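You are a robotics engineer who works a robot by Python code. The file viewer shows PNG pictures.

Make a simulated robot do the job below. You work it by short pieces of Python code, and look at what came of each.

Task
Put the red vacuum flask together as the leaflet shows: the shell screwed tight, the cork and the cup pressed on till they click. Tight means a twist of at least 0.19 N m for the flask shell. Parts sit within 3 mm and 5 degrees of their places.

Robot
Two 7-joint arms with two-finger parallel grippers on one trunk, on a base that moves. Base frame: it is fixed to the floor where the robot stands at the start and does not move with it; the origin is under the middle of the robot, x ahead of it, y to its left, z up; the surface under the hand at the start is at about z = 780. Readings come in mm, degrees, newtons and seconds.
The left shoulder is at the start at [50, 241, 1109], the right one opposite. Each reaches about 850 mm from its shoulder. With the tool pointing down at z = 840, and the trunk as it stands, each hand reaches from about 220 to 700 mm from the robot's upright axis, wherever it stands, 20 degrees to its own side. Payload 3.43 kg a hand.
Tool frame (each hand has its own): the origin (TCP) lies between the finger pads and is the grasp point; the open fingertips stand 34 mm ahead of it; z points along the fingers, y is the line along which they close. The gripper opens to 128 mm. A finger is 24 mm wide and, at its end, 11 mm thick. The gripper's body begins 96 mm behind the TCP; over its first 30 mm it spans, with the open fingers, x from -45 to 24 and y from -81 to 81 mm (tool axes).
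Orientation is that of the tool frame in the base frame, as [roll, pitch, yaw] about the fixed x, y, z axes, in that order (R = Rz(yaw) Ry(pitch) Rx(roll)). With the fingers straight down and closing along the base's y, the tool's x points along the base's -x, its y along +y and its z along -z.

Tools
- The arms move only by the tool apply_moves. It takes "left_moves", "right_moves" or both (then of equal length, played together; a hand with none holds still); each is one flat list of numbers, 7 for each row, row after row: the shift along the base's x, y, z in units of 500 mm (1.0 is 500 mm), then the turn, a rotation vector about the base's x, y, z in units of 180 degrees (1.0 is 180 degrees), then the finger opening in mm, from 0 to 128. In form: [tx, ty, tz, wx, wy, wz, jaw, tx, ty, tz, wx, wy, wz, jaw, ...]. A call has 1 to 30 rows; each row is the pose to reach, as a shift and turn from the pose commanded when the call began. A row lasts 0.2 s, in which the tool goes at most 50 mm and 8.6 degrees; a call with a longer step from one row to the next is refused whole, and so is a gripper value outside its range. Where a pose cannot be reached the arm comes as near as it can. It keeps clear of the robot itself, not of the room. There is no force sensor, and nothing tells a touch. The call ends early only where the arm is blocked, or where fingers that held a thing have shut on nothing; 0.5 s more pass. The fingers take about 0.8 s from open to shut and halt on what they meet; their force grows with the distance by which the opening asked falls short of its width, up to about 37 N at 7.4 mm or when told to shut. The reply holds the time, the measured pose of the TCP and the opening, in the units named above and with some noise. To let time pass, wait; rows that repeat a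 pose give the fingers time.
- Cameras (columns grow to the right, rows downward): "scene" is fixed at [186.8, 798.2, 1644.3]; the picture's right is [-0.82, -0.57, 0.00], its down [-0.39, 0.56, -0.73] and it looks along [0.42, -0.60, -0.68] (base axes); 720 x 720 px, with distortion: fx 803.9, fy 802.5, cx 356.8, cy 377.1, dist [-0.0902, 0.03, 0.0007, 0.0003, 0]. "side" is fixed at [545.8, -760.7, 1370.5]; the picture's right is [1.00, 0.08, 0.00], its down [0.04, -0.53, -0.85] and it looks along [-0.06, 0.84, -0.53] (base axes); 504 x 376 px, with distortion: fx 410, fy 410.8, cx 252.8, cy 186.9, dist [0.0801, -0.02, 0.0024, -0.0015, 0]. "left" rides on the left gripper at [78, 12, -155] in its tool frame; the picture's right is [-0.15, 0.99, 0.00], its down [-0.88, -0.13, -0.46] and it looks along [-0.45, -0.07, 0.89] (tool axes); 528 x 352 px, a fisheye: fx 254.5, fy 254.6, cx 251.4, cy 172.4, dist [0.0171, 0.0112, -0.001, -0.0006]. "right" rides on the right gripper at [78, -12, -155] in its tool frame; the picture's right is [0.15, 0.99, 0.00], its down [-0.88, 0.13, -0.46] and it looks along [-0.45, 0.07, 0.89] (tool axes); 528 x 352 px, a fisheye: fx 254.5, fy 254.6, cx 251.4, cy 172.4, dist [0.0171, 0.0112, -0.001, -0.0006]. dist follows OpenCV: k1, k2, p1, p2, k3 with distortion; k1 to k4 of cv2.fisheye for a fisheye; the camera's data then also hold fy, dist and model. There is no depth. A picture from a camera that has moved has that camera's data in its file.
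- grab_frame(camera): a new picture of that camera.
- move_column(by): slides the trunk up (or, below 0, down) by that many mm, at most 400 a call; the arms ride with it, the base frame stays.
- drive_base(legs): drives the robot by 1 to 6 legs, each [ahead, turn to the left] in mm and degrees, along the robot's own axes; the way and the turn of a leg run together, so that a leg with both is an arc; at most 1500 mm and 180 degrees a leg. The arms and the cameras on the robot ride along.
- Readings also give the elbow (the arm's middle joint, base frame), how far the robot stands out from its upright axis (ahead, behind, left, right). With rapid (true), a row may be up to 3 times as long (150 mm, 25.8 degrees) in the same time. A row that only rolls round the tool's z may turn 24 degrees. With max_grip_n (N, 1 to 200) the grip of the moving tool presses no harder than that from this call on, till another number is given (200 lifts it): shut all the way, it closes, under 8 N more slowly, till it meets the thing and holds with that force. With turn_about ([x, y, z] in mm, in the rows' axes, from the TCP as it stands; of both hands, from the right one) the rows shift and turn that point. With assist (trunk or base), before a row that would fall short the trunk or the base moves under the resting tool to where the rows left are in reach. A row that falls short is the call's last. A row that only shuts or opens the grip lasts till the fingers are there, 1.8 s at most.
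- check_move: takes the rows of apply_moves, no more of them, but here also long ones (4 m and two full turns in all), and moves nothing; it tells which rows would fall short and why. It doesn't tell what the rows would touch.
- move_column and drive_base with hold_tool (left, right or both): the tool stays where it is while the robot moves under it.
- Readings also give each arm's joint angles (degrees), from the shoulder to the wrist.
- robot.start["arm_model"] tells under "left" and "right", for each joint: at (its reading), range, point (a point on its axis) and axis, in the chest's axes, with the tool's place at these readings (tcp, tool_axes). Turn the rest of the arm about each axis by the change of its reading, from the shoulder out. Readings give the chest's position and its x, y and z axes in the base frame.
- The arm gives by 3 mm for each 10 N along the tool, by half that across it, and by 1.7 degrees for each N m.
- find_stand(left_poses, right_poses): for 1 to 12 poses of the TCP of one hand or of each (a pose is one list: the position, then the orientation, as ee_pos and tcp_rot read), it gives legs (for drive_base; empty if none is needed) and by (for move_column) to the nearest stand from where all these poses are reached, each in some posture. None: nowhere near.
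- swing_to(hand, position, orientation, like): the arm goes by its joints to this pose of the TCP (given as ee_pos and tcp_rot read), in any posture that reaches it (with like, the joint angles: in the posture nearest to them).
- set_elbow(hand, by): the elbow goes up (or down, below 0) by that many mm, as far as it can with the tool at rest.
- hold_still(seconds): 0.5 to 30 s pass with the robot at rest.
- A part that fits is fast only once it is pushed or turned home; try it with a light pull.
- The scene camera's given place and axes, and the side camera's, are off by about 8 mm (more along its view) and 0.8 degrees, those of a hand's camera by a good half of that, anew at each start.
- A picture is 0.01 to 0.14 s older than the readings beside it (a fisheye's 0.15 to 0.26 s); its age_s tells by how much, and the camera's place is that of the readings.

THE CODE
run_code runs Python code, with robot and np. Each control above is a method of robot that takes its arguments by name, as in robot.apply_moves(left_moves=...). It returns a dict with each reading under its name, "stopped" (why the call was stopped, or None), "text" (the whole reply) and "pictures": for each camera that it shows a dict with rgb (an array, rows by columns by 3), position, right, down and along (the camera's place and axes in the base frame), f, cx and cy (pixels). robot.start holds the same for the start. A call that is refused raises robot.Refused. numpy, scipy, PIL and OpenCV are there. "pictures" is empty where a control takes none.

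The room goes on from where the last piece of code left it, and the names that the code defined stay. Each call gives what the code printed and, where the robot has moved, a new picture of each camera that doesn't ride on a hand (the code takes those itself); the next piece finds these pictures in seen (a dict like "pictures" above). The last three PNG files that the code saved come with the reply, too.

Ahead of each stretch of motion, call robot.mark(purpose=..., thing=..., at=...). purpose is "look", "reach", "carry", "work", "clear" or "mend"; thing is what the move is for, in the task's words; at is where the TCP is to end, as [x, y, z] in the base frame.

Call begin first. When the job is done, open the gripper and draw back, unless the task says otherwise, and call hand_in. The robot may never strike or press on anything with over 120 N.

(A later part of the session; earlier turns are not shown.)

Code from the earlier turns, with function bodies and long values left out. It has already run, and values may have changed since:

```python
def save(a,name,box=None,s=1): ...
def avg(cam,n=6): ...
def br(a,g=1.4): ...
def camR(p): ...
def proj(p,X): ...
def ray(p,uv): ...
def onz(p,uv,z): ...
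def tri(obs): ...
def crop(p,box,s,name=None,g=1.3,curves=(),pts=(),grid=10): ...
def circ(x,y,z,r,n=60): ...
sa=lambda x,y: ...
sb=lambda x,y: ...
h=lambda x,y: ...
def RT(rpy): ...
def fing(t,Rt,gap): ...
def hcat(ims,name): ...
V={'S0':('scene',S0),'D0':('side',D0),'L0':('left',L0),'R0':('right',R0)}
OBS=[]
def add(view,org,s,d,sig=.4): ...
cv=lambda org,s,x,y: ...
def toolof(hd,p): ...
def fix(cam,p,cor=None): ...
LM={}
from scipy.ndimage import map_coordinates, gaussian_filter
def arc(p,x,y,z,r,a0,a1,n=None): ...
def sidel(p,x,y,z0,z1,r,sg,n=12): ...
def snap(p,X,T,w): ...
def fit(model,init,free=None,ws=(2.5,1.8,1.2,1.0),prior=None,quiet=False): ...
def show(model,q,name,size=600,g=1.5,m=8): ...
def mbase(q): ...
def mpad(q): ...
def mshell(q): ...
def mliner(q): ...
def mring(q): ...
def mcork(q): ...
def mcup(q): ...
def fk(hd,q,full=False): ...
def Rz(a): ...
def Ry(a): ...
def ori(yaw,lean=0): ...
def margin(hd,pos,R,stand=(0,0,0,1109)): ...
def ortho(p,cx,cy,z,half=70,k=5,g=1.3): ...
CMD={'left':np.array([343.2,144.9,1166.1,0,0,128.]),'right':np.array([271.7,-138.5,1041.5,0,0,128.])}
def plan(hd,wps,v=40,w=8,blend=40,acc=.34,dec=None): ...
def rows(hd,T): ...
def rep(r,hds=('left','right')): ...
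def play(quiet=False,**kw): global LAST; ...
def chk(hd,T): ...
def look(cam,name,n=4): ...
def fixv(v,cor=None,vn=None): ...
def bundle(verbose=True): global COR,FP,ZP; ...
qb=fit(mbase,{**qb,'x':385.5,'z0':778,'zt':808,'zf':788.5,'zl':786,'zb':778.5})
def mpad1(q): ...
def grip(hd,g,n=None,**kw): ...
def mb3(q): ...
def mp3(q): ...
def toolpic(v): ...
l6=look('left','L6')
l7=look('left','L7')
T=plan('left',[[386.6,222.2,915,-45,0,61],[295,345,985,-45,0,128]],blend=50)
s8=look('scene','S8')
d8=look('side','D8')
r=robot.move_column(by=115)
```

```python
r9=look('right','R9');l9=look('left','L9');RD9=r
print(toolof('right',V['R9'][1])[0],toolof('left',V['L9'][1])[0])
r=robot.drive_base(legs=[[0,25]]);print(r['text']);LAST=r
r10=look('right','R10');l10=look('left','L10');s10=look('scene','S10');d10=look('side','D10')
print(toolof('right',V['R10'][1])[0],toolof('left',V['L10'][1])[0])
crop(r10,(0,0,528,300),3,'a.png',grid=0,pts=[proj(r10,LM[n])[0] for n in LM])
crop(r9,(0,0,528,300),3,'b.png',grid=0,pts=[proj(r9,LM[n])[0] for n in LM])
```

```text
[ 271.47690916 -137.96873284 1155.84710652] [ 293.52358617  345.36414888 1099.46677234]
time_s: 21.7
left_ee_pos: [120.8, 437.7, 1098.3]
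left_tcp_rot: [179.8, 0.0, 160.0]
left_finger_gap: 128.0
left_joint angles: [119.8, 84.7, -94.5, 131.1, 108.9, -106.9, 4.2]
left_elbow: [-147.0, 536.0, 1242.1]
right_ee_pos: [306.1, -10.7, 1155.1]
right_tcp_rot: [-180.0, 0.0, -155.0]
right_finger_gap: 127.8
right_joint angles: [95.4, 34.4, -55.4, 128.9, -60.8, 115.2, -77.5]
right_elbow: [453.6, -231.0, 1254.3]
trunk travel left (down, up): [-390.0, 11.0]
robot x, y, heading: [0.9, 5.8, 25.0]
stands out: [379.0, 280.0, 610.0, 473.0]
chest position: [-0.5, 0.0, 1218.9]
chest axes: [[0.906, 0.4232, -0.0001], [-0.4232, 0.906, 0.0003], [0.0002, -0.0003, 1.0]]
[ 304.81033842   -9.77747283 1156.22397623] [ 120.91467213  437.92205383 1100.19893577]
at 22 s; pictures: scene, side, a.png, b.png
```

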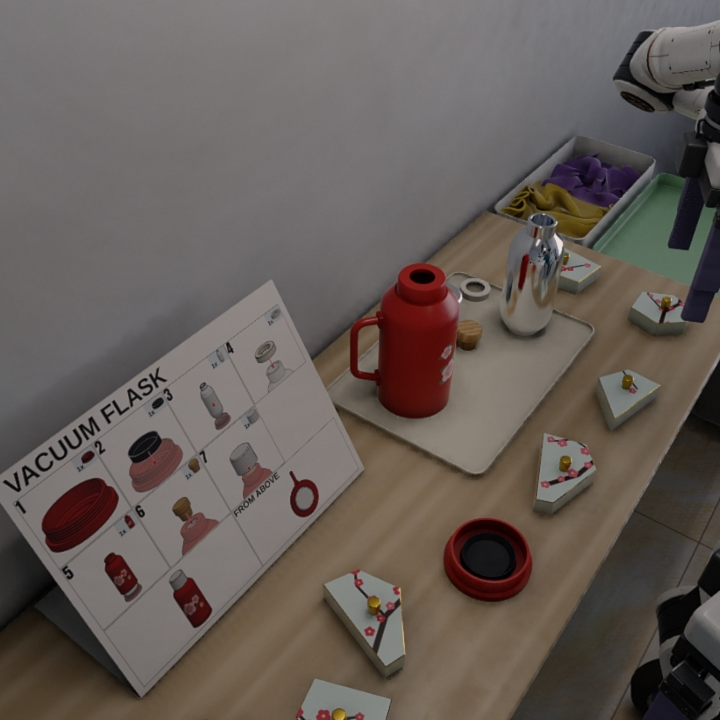

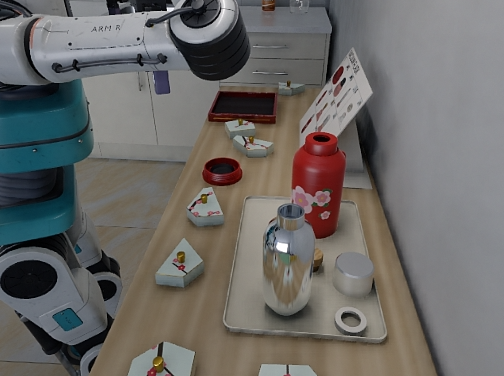

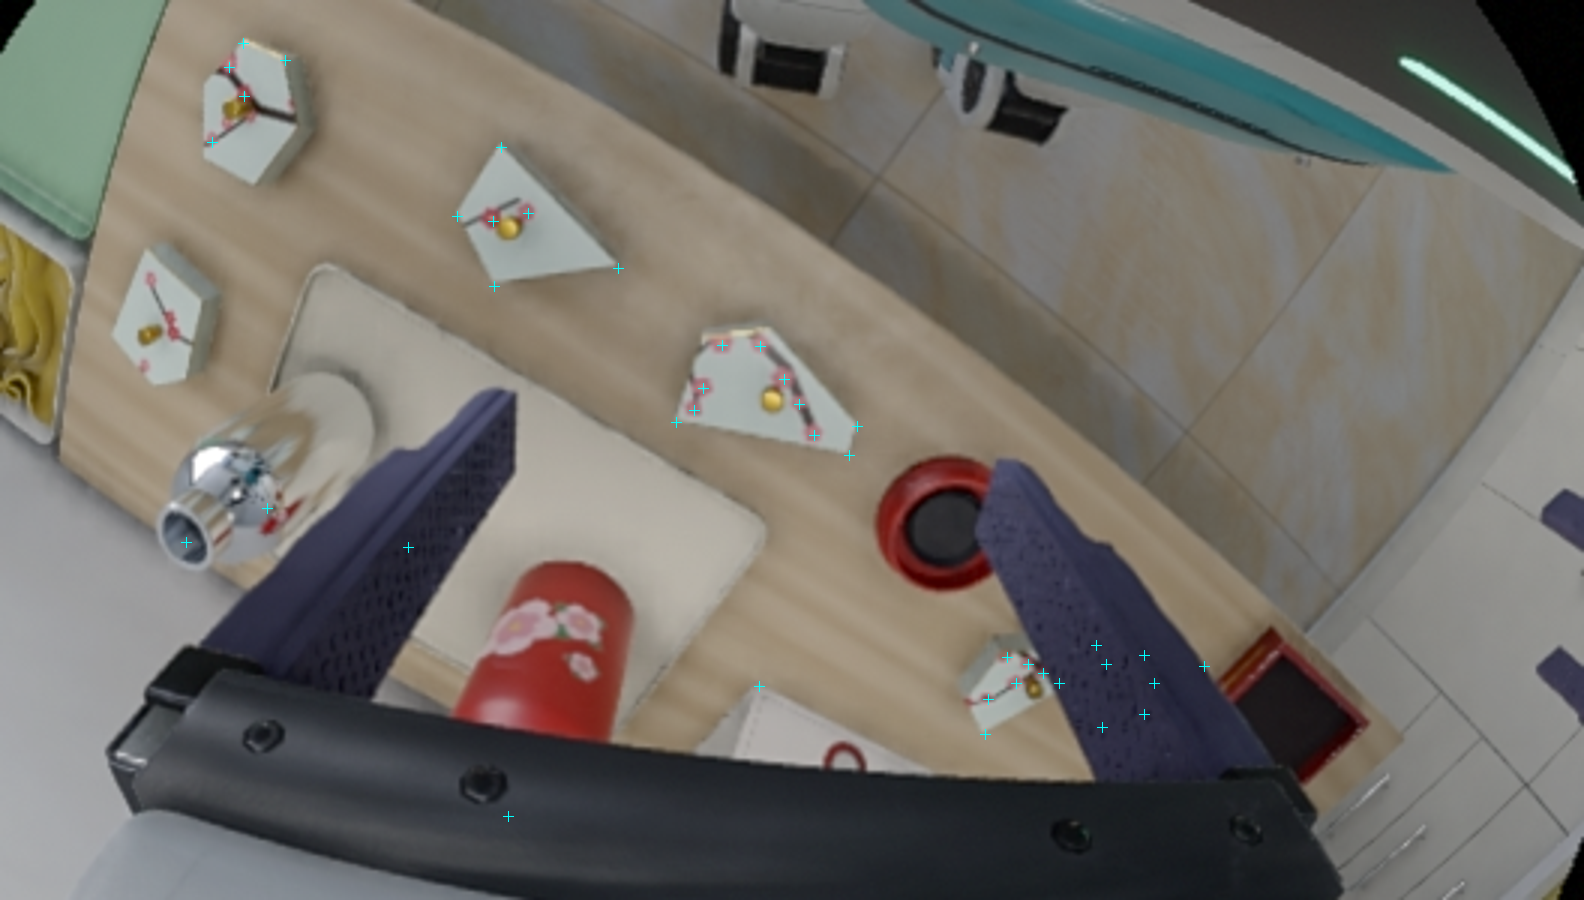

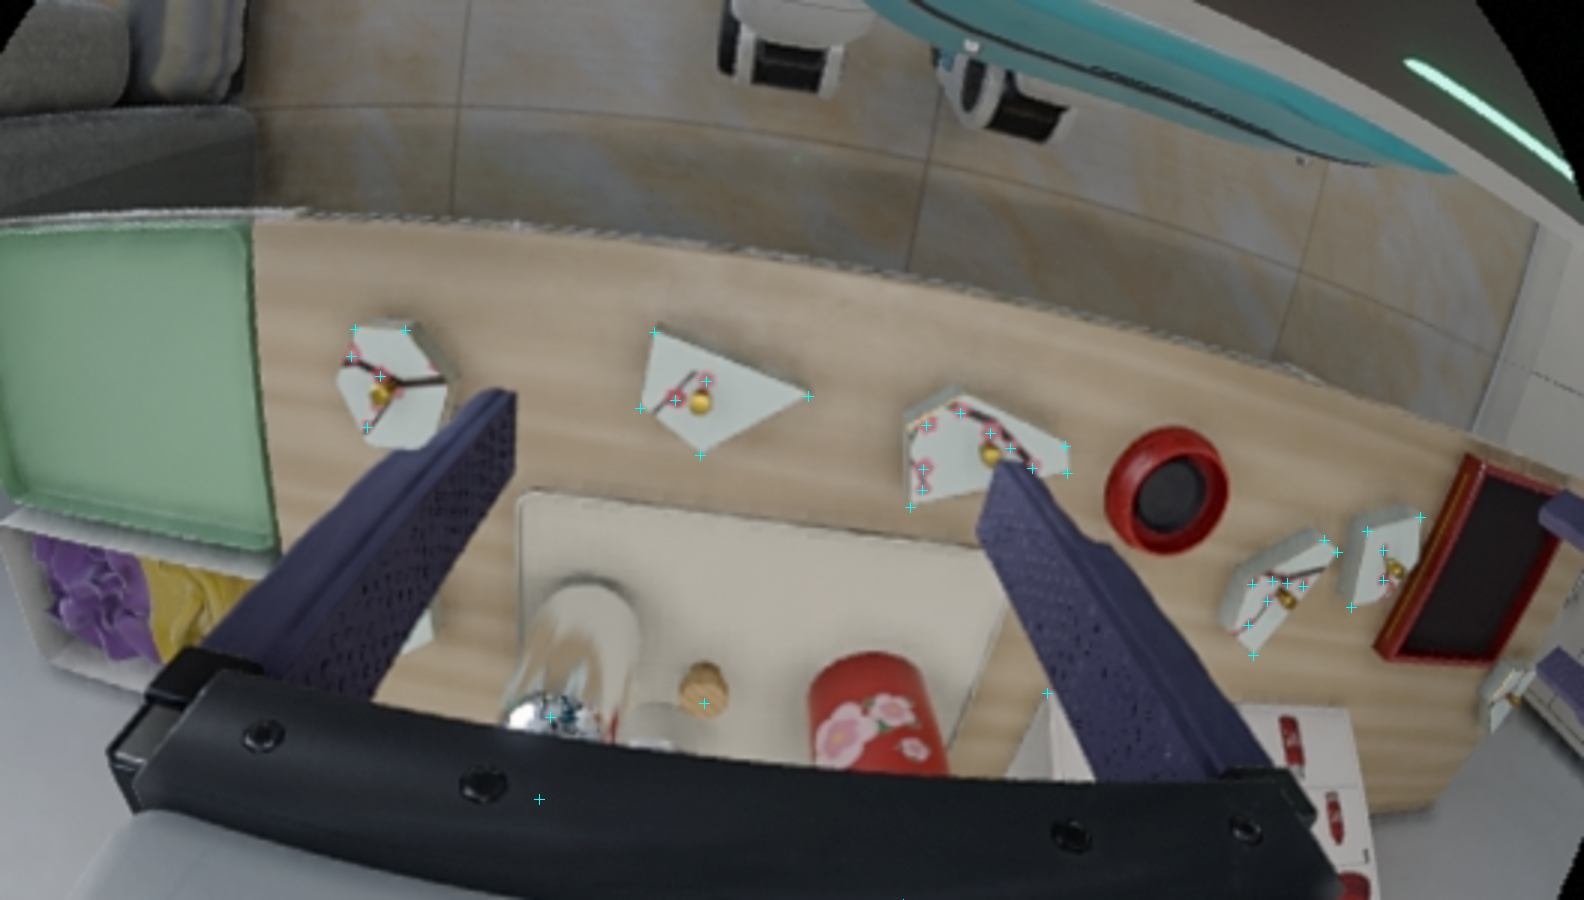

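```python
def autoflow(v,names,sig=.3):
    p=fixv(v);im=p['rgb'].astype(float);red=im[...,0]-im[...,1]
    for n in names.split():
        c=LM[n].copy();a=np.arange(-9,9.01,.5);gx,gy=np.meshgrid(a,a);m=np.hypot(gx,gy)<=8.5;G=np.c_[gx[m],gy[m],0*gx[m]]
        for it in range(6):
            uv=proj(p,c+G);w=np.clip(map_coordinates(red,[uv[:,1],uv[:,0]],order=1)-12,0,None)
            if w.sum()<1:break
            c=c+(G*w[:,None]).sum(0)/w.sum()
        else:
            if np.linalg.norm(c-LM[n])<6: OBS.append((v,n,proj(p,c)[0],sig))
autoflow('R10','A1 A2 A4 A5 A6 A7 E3 C6');autoflow('R9','A4 A5 A6 A7 B2 E3 C6 D1');autoflow('S10','A1 A2 A3 A4 A5 A6 A7 C1 C6 E3')
OBS.append(('R10','xliner',cv((0,0),3,183,539),.6))
bundle()
s,d,l,r_,r10,r9,l9,l10=[fixv(v) for v in('S10','D10','L0','R0','R10','R9','L9','L10')]
def mb(q,ps=None):
    x,y=q['x'],q['y'];o=[]
    for p in ps or (s,d,r9):
        o+=[(p,arc(p,x,y,q['z0'],q['rf'],-80,80)),(p,arc(p,x,y,q['zt'],q['ri'],0,352))]
    return o
qb=fit(mb,dict(x=384,y=223,z0=779.5,rf=56,zt=809,ri=46.5))
for p in(s,d,r9): fit(lambda q:mb(q,[p]),qb,['x','y'])
mp=lambda q:[(s,arc(s,q['x'],q['y'],q['z'],27.2,90,270)),(s,arc(s,q['x'],q['y'],q['z']+8.7,33.1,100,260)),(d,arc(d,q['x'],q['y'],q['z']+8.7,33.1,110,250)),(r9,arc(r9,q['x'],q['y'],q['z']+8.7,33.1,90,270))]
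qp=fit(mp,dict(x=qb['x'],y=qb['y'],z=791))
show(lambda q:mb(qb)+mp(qp),None,'a.png',560)
X=LM['xliner'];cs=[circ(X[0],X[1],992,21),circ(X[0],X[1],992,17),circ(X[0],X[1],971,21),circ(X[0],X[1],782,25),circ(X[0],X[1],820,43),circ(X[0],X[1],940,43)]
hcat([crop(s,(490,205,575,345),6,curves=cs),crop(d,(250,195,325,325),6,curves=cs),crop(r10,(45,110,135,200),7,curves=cs)],'b.png')
```

```text
S0 30 rms 0.18 [] 0
D0 27 rms 0.25 [] 0
L0 29 rms 0.28 [] [ 0.22 -0.3   0.3  -0.03 -0.04 -0.09]
R0 28 rms 0.22 [] [ 0.01 -0.4   0.08 -0.06  0.02 -0.03]
L1 14 rms 0.2 [] [-0.07  0.69 -1.36  0.07  0.05  0.12]
R9 8 rms 0.11 [] [-0.16  0.13  0.15  0.03  0.04 -0.03]
R10 9 rms 0.15 [] [ 0.26  0.21  0.03  0.03 -0.07  0.06]
S10 10 rms 0.08 [] 0
L0 [0.1 0.2] L0 [0.5 0.3] L0 [-0.5  0.7] L0 [-0.3  1. ] R0 [-0.1  0. ] R0 [-0.2 -0.2] R0 [ 0.2 -0.1] R0 [0.1 0.3] D0 [0.1 0.1] D0 [-0.2  0.4] D0 [ 0.6 -0.6] D0 [-0.4 -0.1] L1 [ 0.1 -0.7] L1 [-0.2 -0.8] L1 [ 0.2 -1.1] D1 [-0.1 -0.4] D1 [-0.2 -0.3] D1 [-0.3  0.2] S1 [-0.2 -0.1] 
scene [ 0.65  0.89 -1.91 -0.2   0.08  0.92] [2.55 2.62 2.76 0.14 0.13 0.13]
side [ 2.45 -1.4  -6.09  0.44  0.15  0.32] [2.25 1.76 1.89 0.09 0.13 0.12]
left [ 7.85  3.89 -0.53  0.53  0.55 -0.38] [0.51 0.76 1.32 0.15 0.12 0.12]
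right [ 1.04 -1.18  0.02  0.01  0.08 -0.06] [0.44 0.66 1.29 0.12 0.09 0.1 ]
[808.18  11.64   1.38  34.15] [1.13 0.16 0.3  0.96]
{'xLc1': array([600.5, 187.5, 783.1]), 'xcork': array([ 617.4, -131.5,  820.6]), 'xliner': array([ 566.7, -232. ,  993.4]), 'xring': array([ 680.5, -268.3,  796. ]), 'xshell': array([ 628.8,   17.3, 1003.2])}
{'x': 383.76, 'y': 222.79, 'z0': 778.66, 'rf': 55.66, 'zt': 810.64, 'ri': 46.01} rms 0.21 195
{'x': 383.71, 'y': 222.77} rms 0.17 66
{'x': 383.71, 'y': 222.37} rms 0.22 64
{'x': 384.0, 'y': 223.06} rms 0.22 65
{'x': 383.99, 'y': 221.85, 'z': 789.98} rms 0.25 84
at 22 s; pictures: a.png, b.png
```

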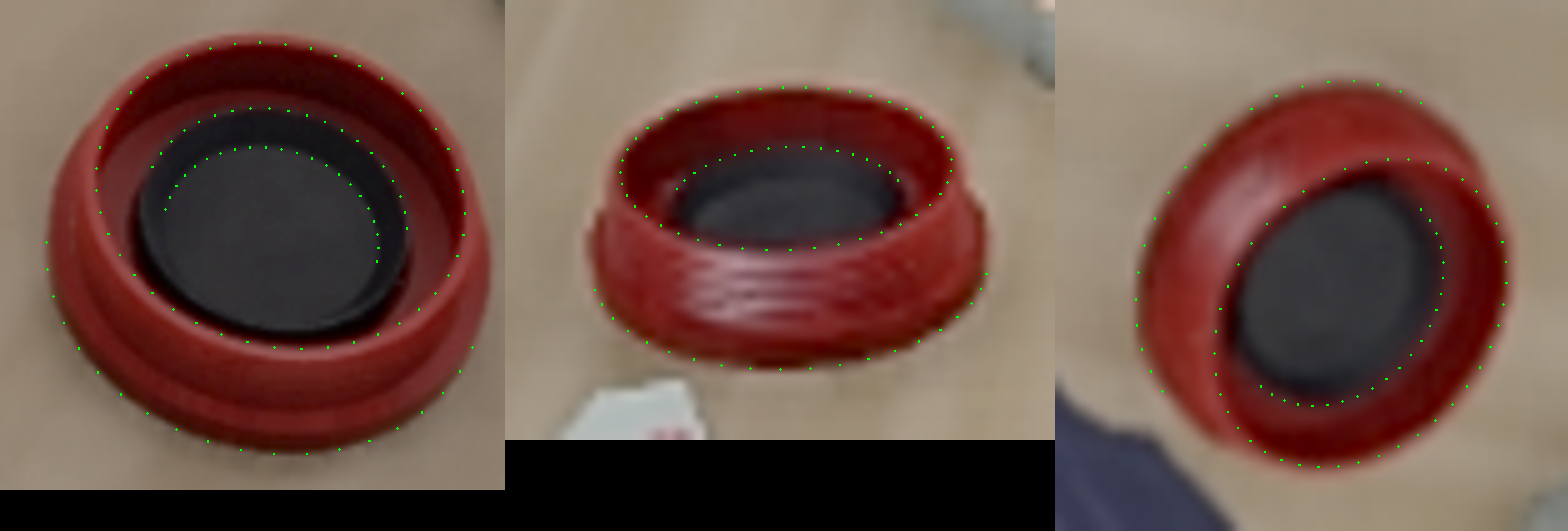

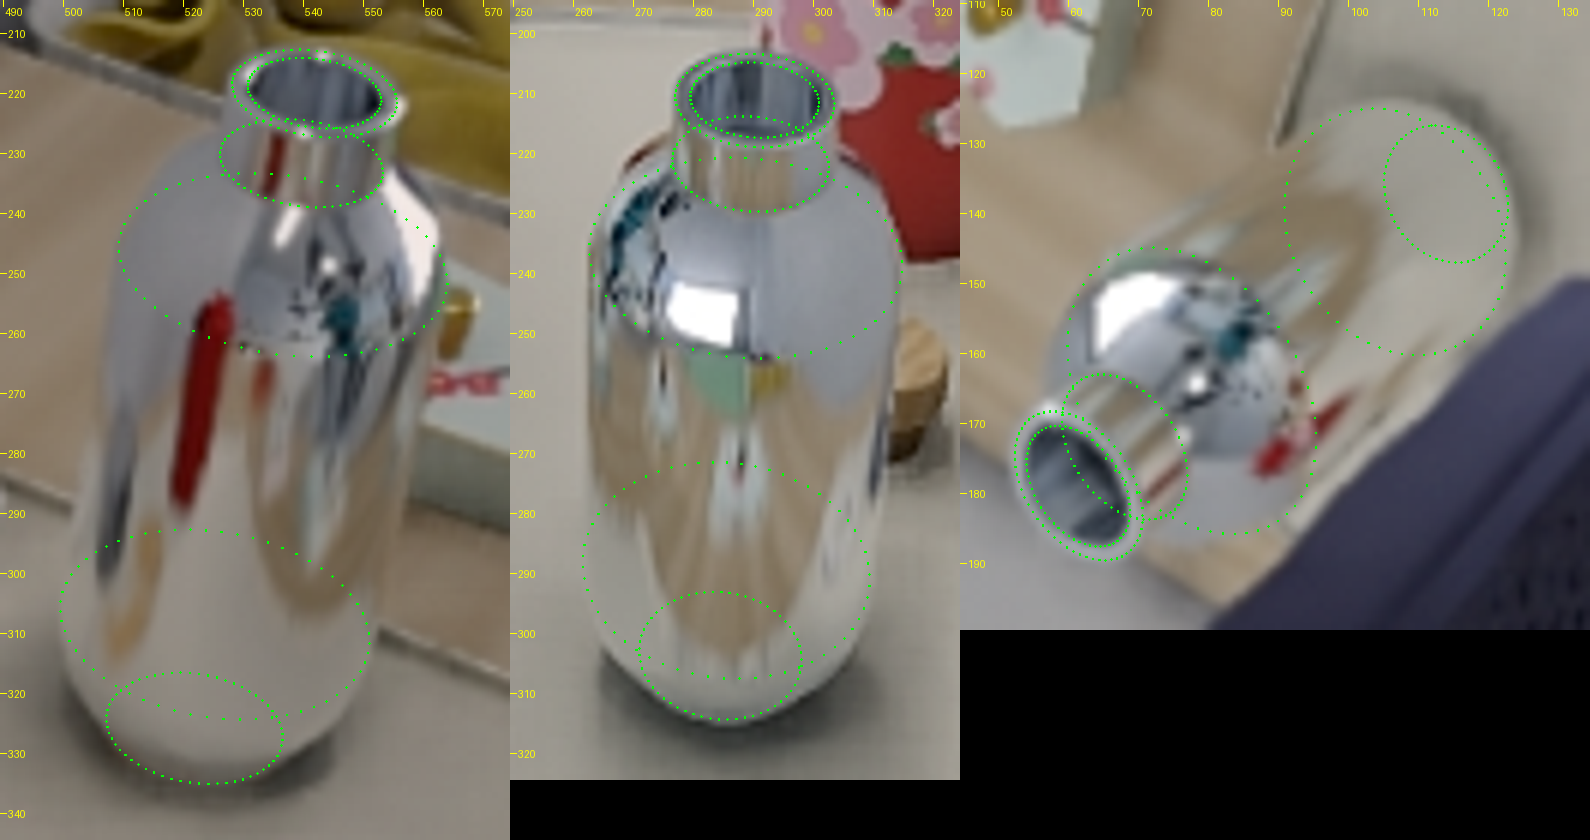

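```python
CMD['right']=np.array([305.5,-10.4,1155.3,25,0,128.]);CMD['left']=np.array([121,437.7,1099,-20,0,128.])
T=plan('right',[[566.7,-232,1110,-5,0,66],[566.7,-232,1045,-5,0,66]],blend=60,dec=.25)
chk('right',T)
robot.mark(purpose='reach',thing='glass liner',at=[567,-232,1009])
r=play(right=T)
r11=look('right','R11');print(toolof('right',V['R11'][1])[0])
mn=lambda q:[(r11,arc(r11,q['x'],q['y'],992.5,q['r'],0,352))]
qn=fit(mn,dict(x=566.7,y=-232,r=17))
crop(r11,(0,0,528,300),3,'a.png',grid=0,pts=[proj(r11,LM[n])[0] for n in LM],curves=[circ(qn['x'],qn['y'],992.5,qn['r']),circ(qn['x'],qn['y'],992.5,21.5)])
```

```text
13 every row is in reach
t 24.9 stopped None chest [0.0, -0.3, 1219.6]
right cmd [ 566.7 -232.  1045.    -5.     0.    66. ] is [566.0, -231.0, 1044.9] [-179.9, 0.1, 174.9] gap 65.5 q [90.2, 77.9, -78.8, 99.6, -88.2, 101.2, -128.1] elb [349.7, -429.7, 1224.1]
[ 565.81884258 -230.83819255 1046.44057616]
{'x': 565.82, 'y': -229.37, 'r': 17.54} rms 0.38 40
at 25 s; pictures: scene, side, a.png
```

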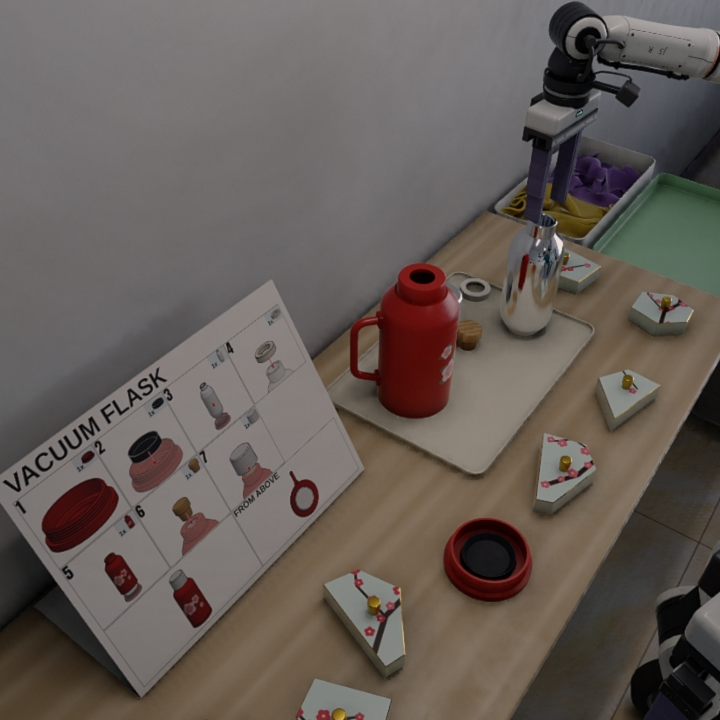

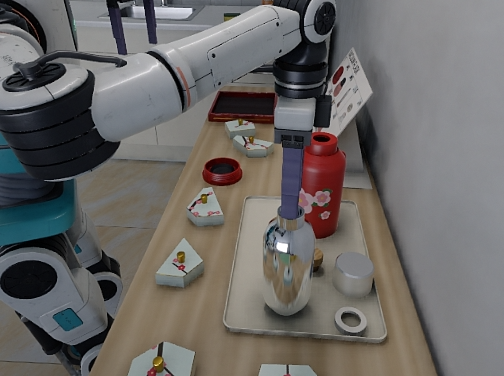

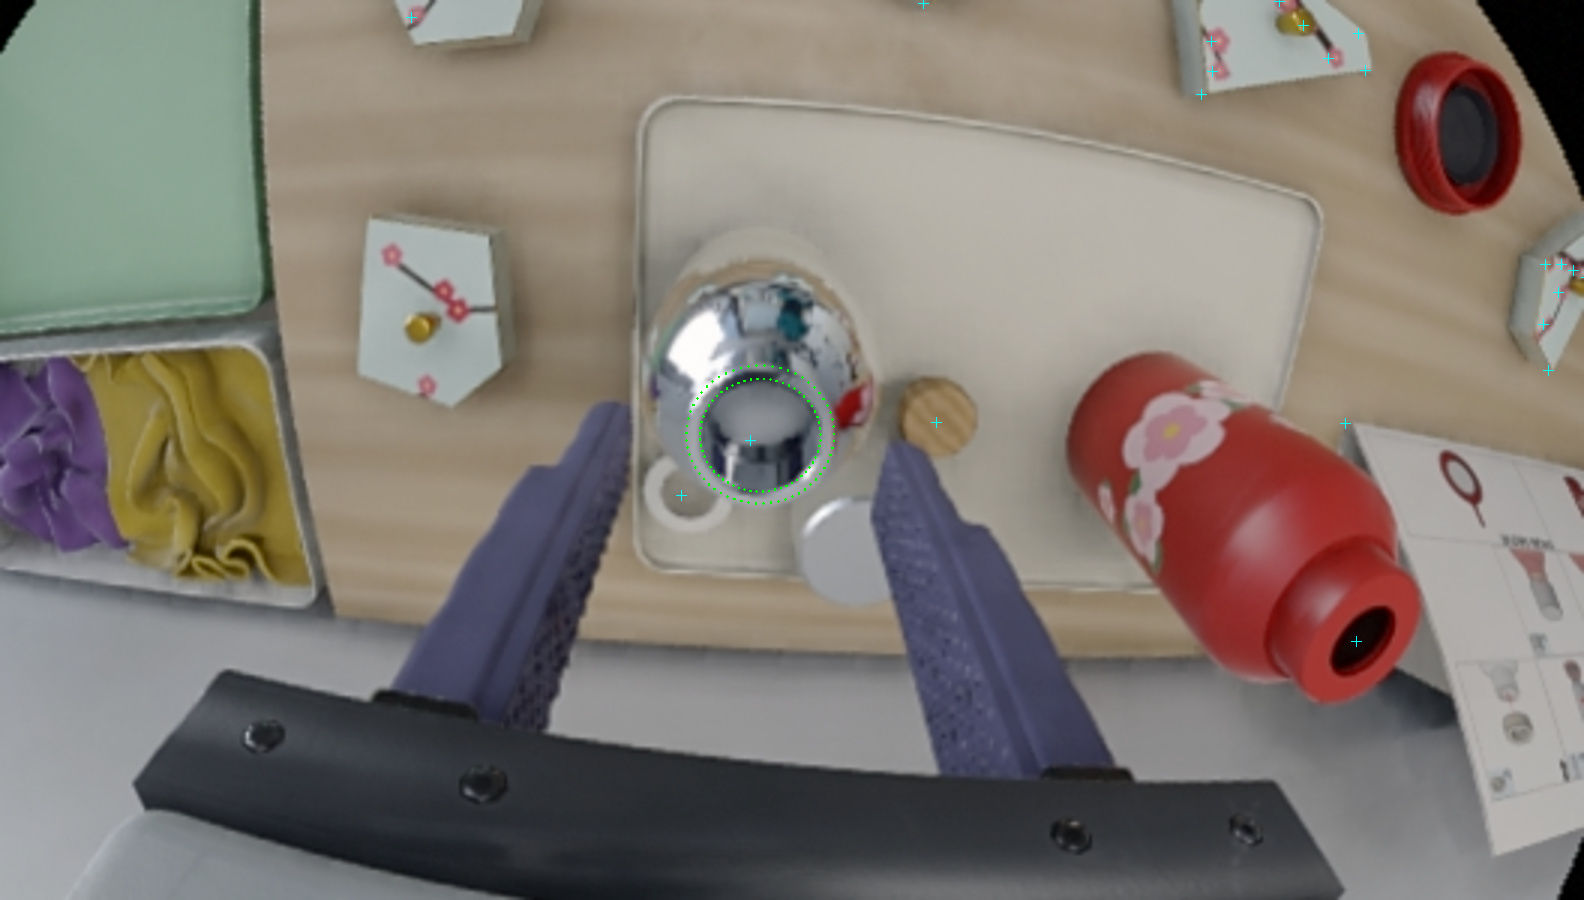

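```python
r=play(right=plan('right',[[566.5,-230.4,1030,-5,0,58],[566.5,-230.4,1008,-5,0,54]],v=16,blend=8,dec=.25))
r=grip('right',0,22)
r12=look('right','R12');print(toolof('right',V['R12'][1])[0]); PICK=r
p=toolpic('R12')
qn=fit(lambda q:[(p,arc(p,q['x'],q['y'],992.5-1009.5,q['r'],0,352))],dict(x=0,y=0,r=17.3))
s12=look('scene','S12');d12=look('side','D12')
hcat([crop(r12,(170,60,340,230),4,grid=0),crop(s12,(490,185,580,345),4),crop(d12,(250,185,325,325),5)],'a.png')
add('R11',(0,0),3,dict(F1=(392,254),F2=(444,290),F3=(458,310),Fc1=(369,217),Fc2=(492,236),A1=(1335,57),A6=(1217,40),A7=(1220,69),E3=(418,13),xliner=(760,435),xcork=(940,421),xring=(688,493),xshell=(1362,640)),.35)
add('S0',(540,240),6,dict(F1=(283,151),F2=(182,175),F3=(141,174),Fc1=(366,157),Fc2=(233,252)))
add('R10',(0,0),3,dict(F1=(151,279),F3=(174,333)))
bundle()
```

```text
t 26.3 stopped None chest [0.0, -0.3, 1219.6]
right cmd [ 566.5 -230.4 1008.    -5.     0.    54. ] is [565.2, -230.0, 1008.8] [-179.9, 0.1, 174.9] gap 55.6 q [85.9, 78.6, -80.6, 100.8, -89.9, 95.4, -127.8] elb [345.5, -437.5, 1214.3]
t 27.4 stopped None chest [0.0, -0.3, 1219.6]
right cmd [ 566.5 -230.4 1008.    -5.     0.     0. ] is [565.1, -230.3, 1008.7] [-179.9, 0.1, 174.9] gap 43.7 q [85.9, 78.7, -80.6, 100.8, -89.9, 95.4, -127.8] elb [345.5, -437.5, 1214.3]
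[ 565.57214906 -230.38360305 1010.1695801 ]
{'x': 2.15, 'y': 0.45, 'r': 18.08} rms 0.39 43
S0 35 rms 0.19 [] 0
D0 27 rms 0.25 [] 0
L0 29 rms 0.29 [] [ 0.21 -0.29  0.29 -0.03 -0.03 -0.09]
R0 28 rms 0.22 [] [ 0.27 -0.34  0.05 -0.05 -0.02 -0.04]
L1 14 rms 0.2 [] [-0.14  0.65 -2.21  0.06  0.06  0.12]
R9 8 rms 0.12 [] [ 0.05  0.09  0.21  0.02 -0.   -0.04]
R10 11 rms 0.16 [] [ 0.4   0.12 -0.06  0.01 -0.07  0.07]
S10 10 rms 0.09 [] 0
R11 13 rms 0.17 [] [-0.88  0.29  0.24  0.03  0.12  0.03]
L0 [0.1 0.2] L0 [0.5 0.3] L0 [-0.4  0.8] L0 [-0.3  1.1] R0 [-0.2 -0.1] R0 [-0.3 -0.4] R0 [ 0.3 -0. ] R0 [0.2 0.3] D0 [ 0.2 -0.2] D0 [-0.2  0.1] D0 [ 0.4 -0.5] D0 [-0.7  0. ] L1 [ 0.3 -0.7] L1 [-0.1 -0.8] L1 [ 0.  -1.1] D1 [-0.1 -0.1] D1 [-0.1 -0.1] D1 [-0.1  0.3] S1 [-0.3 -0.1] 
scene [ 2.57  0.98  0.28 -0.2   0.15  0.91] [2.33 1.92 2.39 0.1  0.12 0.1 ]
side [ 1.9  -1.84 -3.42  0.44  0.14  0.36] [1.84 1.57 1.72 0.08 0.11 0.1 ]
left [ 7.82  3.86  0.43  0.52  0.55 -0.35] [0.5  0.75 1.27 0.15 0.12 0.12]
right [ 1.07 -1.45  1.2   0.08  0.08 -0.01] [0.4  0.6  1.15 0.09 0.08 0.09]
[808.71  11.57   1.06  34.06] [1.1  0.16 0.27 0.95]
{'xLc1': array([599.8, 187.4, 783.7]), 'xcork': array([ 617.4, -131.4,  820.5]), 'xliner': array([ 565.8, -230.8,  993.4]), 'xring': array([ 679.8, -266.6,  796.6]), 'xshell': array([ 628.2,   17.2, 1003.1])}
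at 27 s; pictures: scene, side, a.png
```

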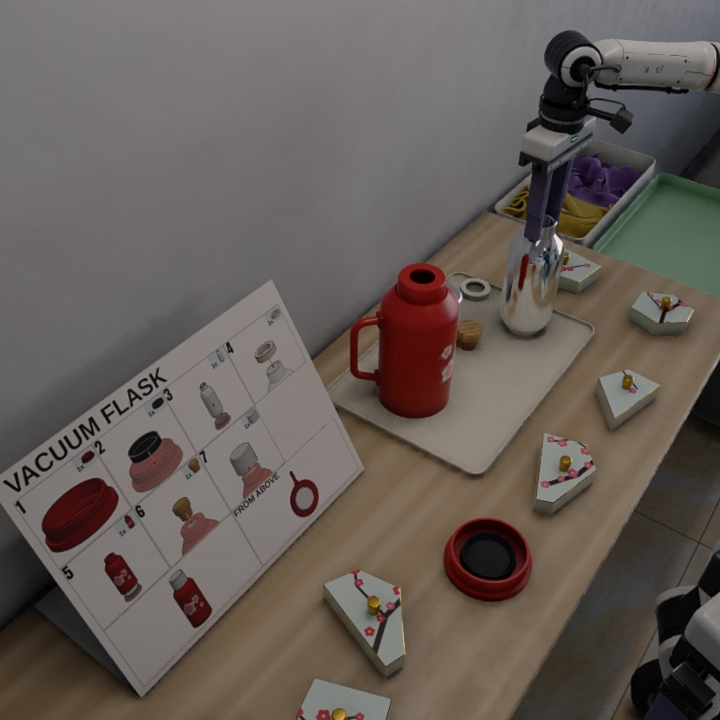

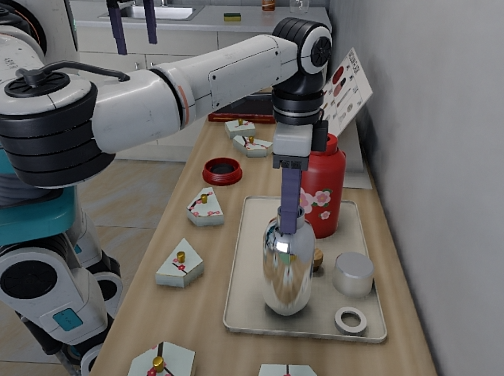

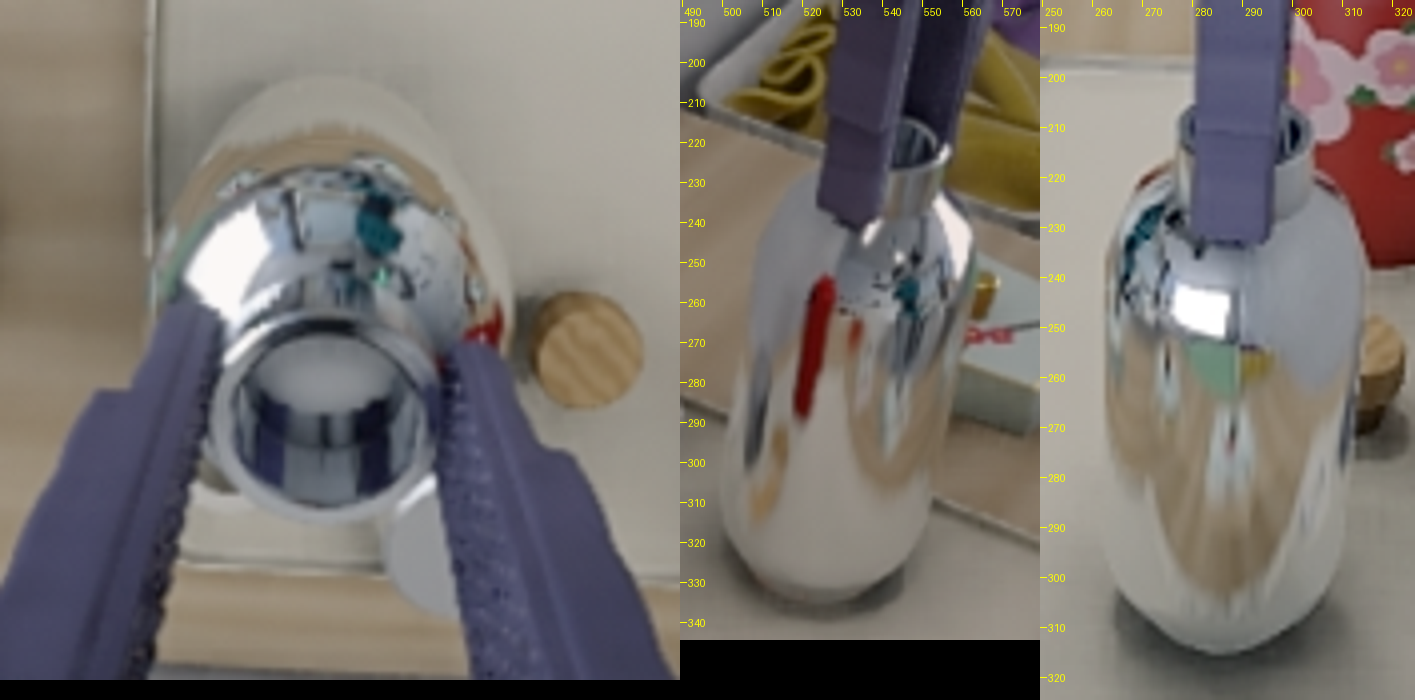

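```python
T=plan('right',[[566.5,-230.4,1085,-5,0,0],[382.8,222,1085,15,0,0],[382.8,222,1038,15,0,0]],v=36,blend=[45,35],dec=.2,acc=.25)
chk('right',T)
robot.mark(purpose='carry',thing='glass liner onto the pad',at=[383,222,1017])
r=play(right=T)
r13=look('right','R13');s13=look('scene','S13');d13=look('side','D13');t,Rt=toolof('right',V['R13'][1]);print(t)
s,d,r9=[fixv(v) for v in('S10','D10','R9')]
qb=fit(mb,qb)
t0,R0t=toolof('right',V['R12'][1]);X=LM['xliner']
cs0=[circ(X[0],X[1],992.5,21.8),circ(X[0],X[1],782,25),circ(X[0],X[1],820,43),circ(X[0],X[1],940,43)]
cs=[(c-t0)@R0t@Rt.T+t for c in cs0];print([c.mean(0).round(1) for c in cs])
hcat([crop(r13,(170,40,340,230),4,grid=0,curves=cs[:3]+[circ(qb['x'],qb['y'],779.5,55.6)]),crop(s13,(430,400,560,610),4,curves=cs),crop(d13,(185,75,255,195),7,curves=cs)],'a.png')
```

```text
20 every row is in reach
t 31.9 stopped None chest [0.1, -0.1, 1219.5]
right cmd [ 382.8  222.  1038.    15.     0.     0. ] is [381.0, 222.6, 1038.1] [-179.7, -0.2, -165.0] gap 43.7 q [94.3, 4.8, -85.1, 82.6, -86.4, 96.0, -91.7] elb [431.3, -71.5, 1246.0]
[ 381.27220006  222.594712   1039.25977738]
{'x': 383.68, 'y': 222.42, 'z0': 779.24, 'rf': 55.51, 'zt': 811.14, 'ri': 45.89} rms 0.21 195
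[array([ 381.6,  222.2, 1021.6]), array([381. , 221.4, 811.1]), array([381.1, 221.6, 849.1]), array([381.5, 222. , 969.1])]
at 32 s; pictures: scene, side, a.png
```

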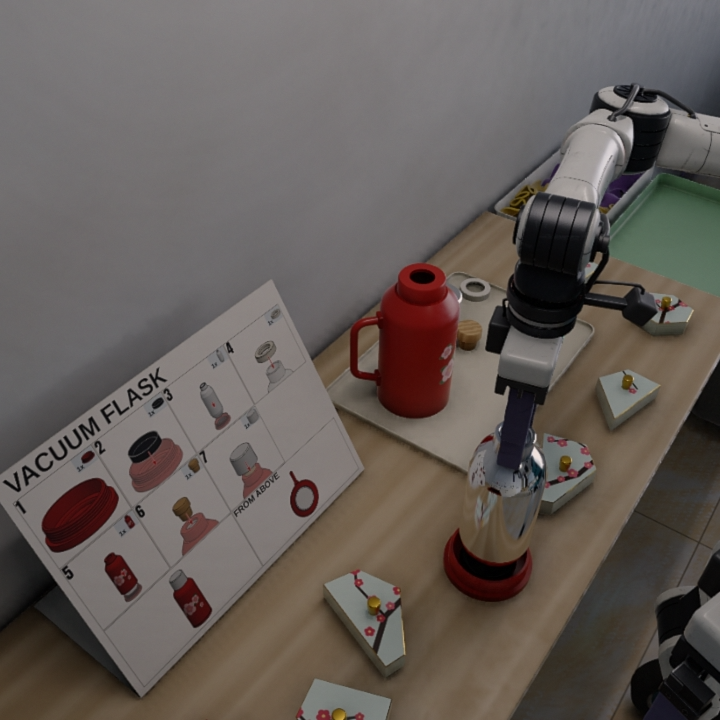

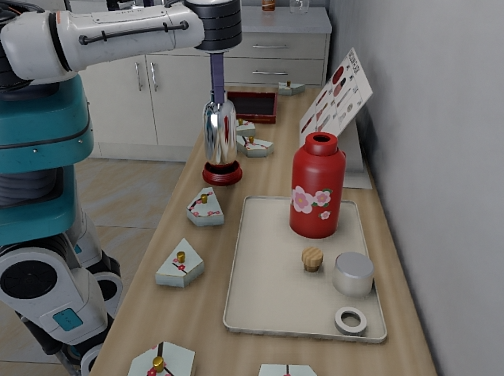

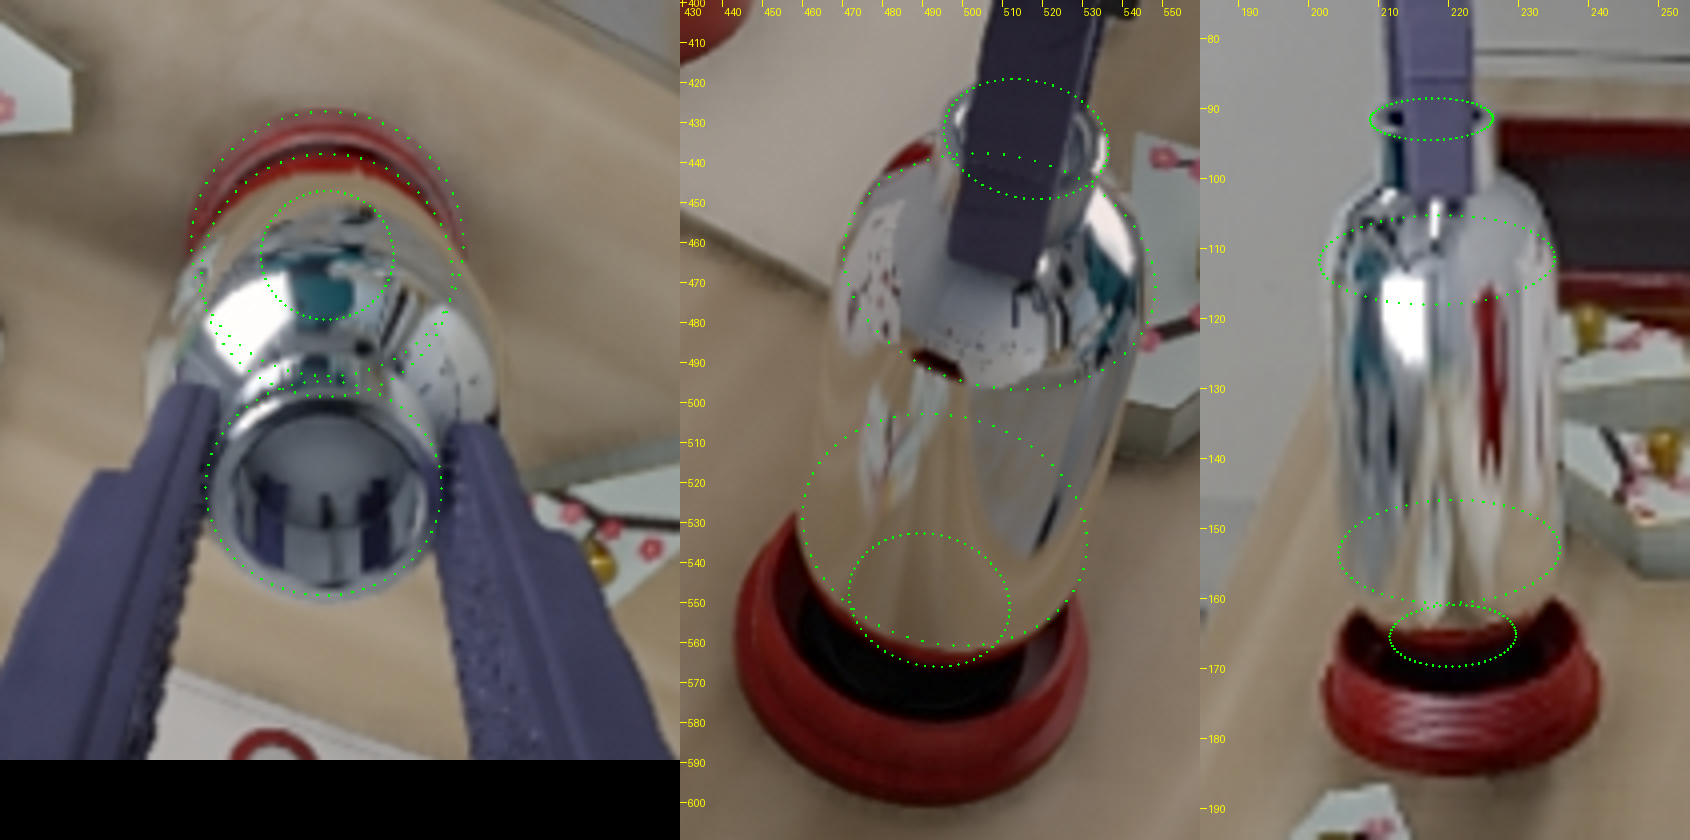

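```python
r=play(right=plan('right',[[384.8,222.4,1031,15,0,0],[384.8,222.4,1016,15,0,0]],v=6,blend=3,dec=.25,acc=.5))
r14=look('right','R14');s14=look('scene','S14');d14=look('side','D14');t,Rt=toolof('right',V['R14'][1]);print(t)
cs=[(c-t0)@R0t@Rt.T+t for c in cs0];print([c.mean(0).round(1) for c in cs])
hcat([crop(r14,(170,40,340,230),4,grid=0,curves=cs[:3]+[circ(qb['x'],qb['y'],779.5,55.6)]),crop(s14,(430,400,560,610),4,curves=cs),crop(d14,(185,75,255,195),7,curves=cs)],'a.png')
```

```text
t 33.4 stopped None chest [0.1, -0.2, 1219.6]
right cmd [ 384.8  222.4 1016.    15.     0.     0. ] is [384.0, 223.1, 1017.2] [-179.8, -0.1, -165.1] gap 43.7 q [92.3, 5.1, -86.6, 82.9, -88.2, 94.1, -91.9] elb [429.4, -72.6, 1235.0]
[ 383.65756391  222.83525919 1017.22743803]
[array([384. , 222.4, 999.6]), array([383.5, 221.3, 789.1]), array([383.5, 221.5, 827.1]), array([383.9, 222.1, 947.1])]
at 33 s; pictures: scene, side, a.png
```

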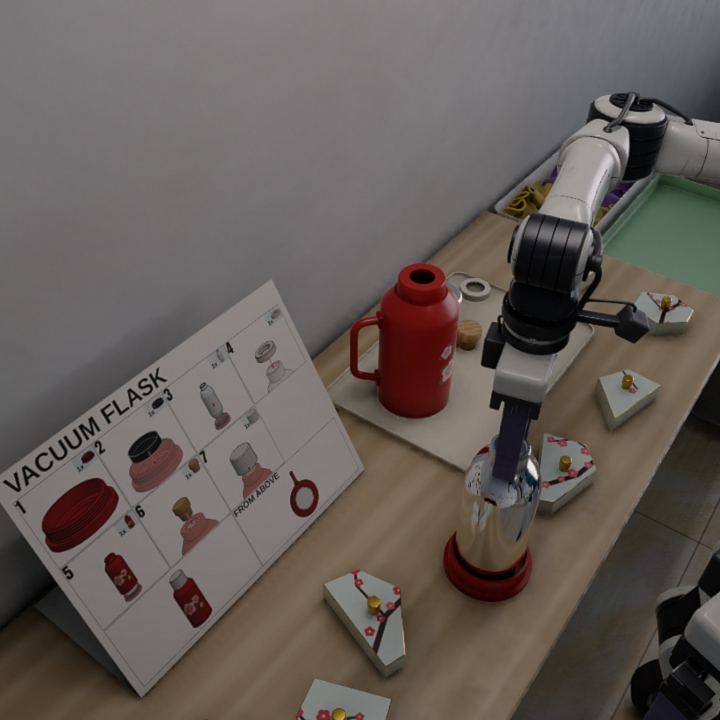

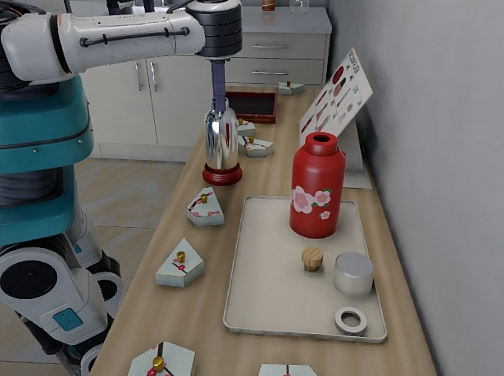

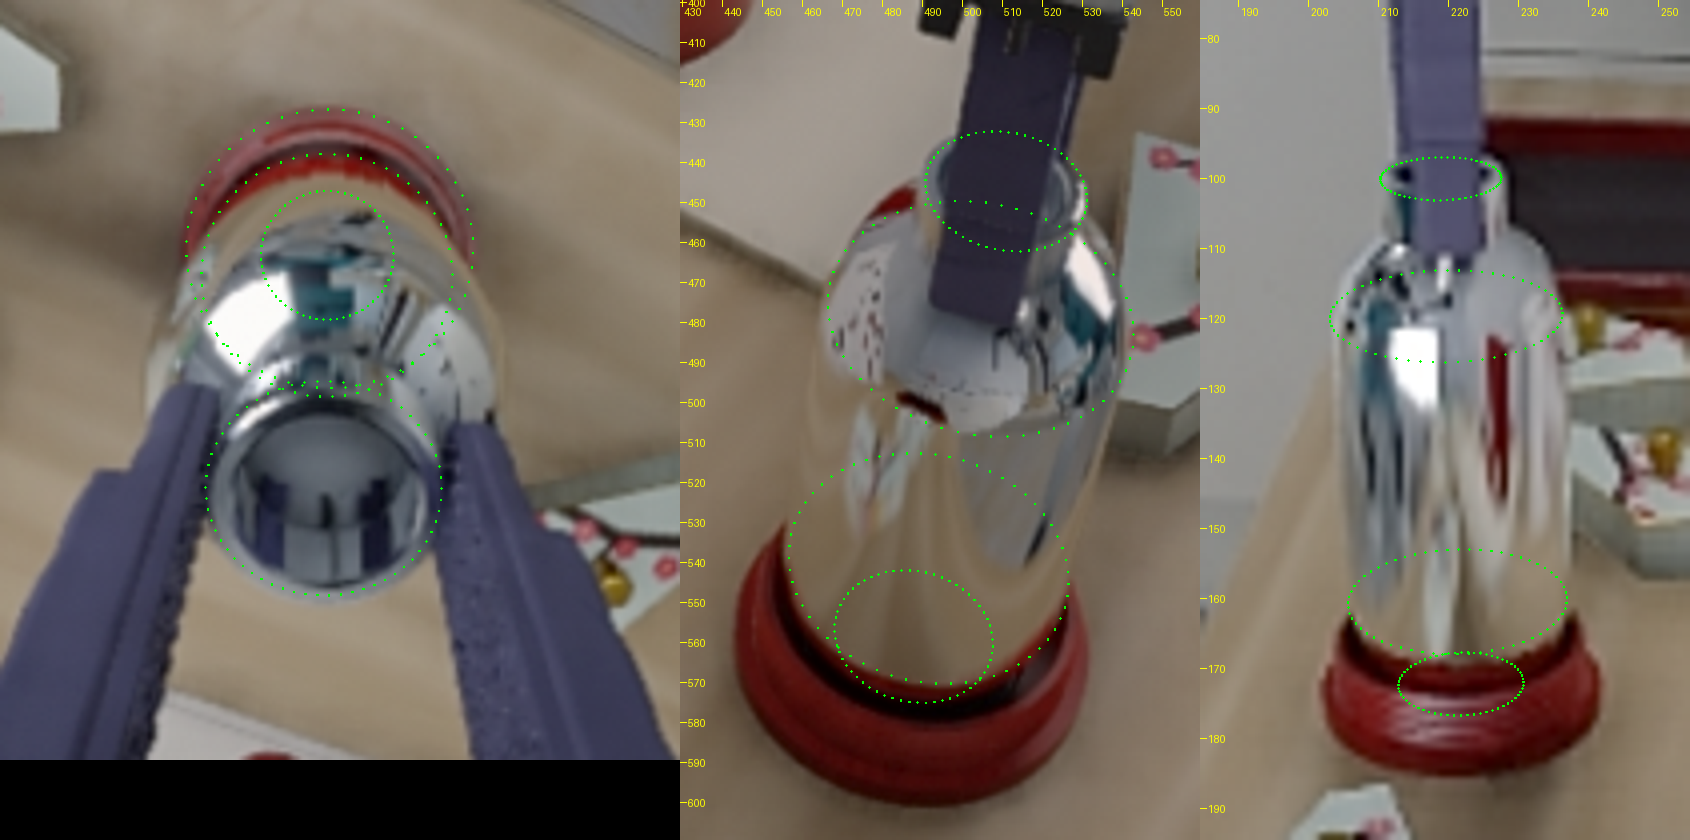

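```python
robot.mark(purpose='clear',thing='glass liner',at=[385,222,1060])
r=grip('right',66)
r=play(right=plan('right',[[384.8,222.4,1060,15,0,66]],v=22,acc=.5,dec=.5))
r15=look('right','R15');s15=look('scene','S15');d15=look('side','D15');print(toolof('right',V['R15'][1])[0])
mn=lambda q,ps=None:[(p,arc(p,q['x'],q['y'],q['z'],q['r'],0,352)) for p in ps or (r15,s15,d15)]
qn=fit(mn,dict(x=384.5,y=222.4,z=1000,r=17.3))
for p in(r15,s15,d15): fit(lambda q:mn(q,[p]),qn,['x','y'])
show(mn,qn,'a.png',500)
r11=fixv('R11')
hcat([ortho(p,680,-267,792,70,4,1) for p in(s15,d15,r11)],'b.png')
```

```text
t 34.2 stopped None chest [0.0, -0.3, 1219.5]
right cmd [ 384.8  222.4 1016.    15.     0.    66. ] is [384.3, 223.1, 1016.2] [-179.8, -0.1, -165.1] gap 65.3 q [92.3, 5.1, -86.6, 82.9, -88.2, 94.0, -91.9] elb [429.4, -72.6, 1235.0]
t 35.4 stopped None chest [0.0, -0.3, 1219.5]
right cmd [ 384.8  222.4 1060.    15.     0.    66. ] is [383.5, 223.5, 1061.7] [-179.8, -0.1, -165.0] gap 65.3 q [96.3, 4.5, -83.5, 81.4, -84.8, 98.0, -92.3] elb [431.0, -70.0, 1255.4]
[ 383.76957161  224.28109424 1063.03044009]
{'x': 384.69, 'y': 223.83, 'z': 1001.04, 'r': 17.4} rms 0.4 93
{'x': 385.3, 'y': 224.13} rms 0.41 38
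{'x': 384.16, 'y': 223.73} rms 0.43 21
{'x': 384.55, 'y': 222.64} rms 0.35 45
at 35 s; pictures: scene, side, a.png, b.png
```

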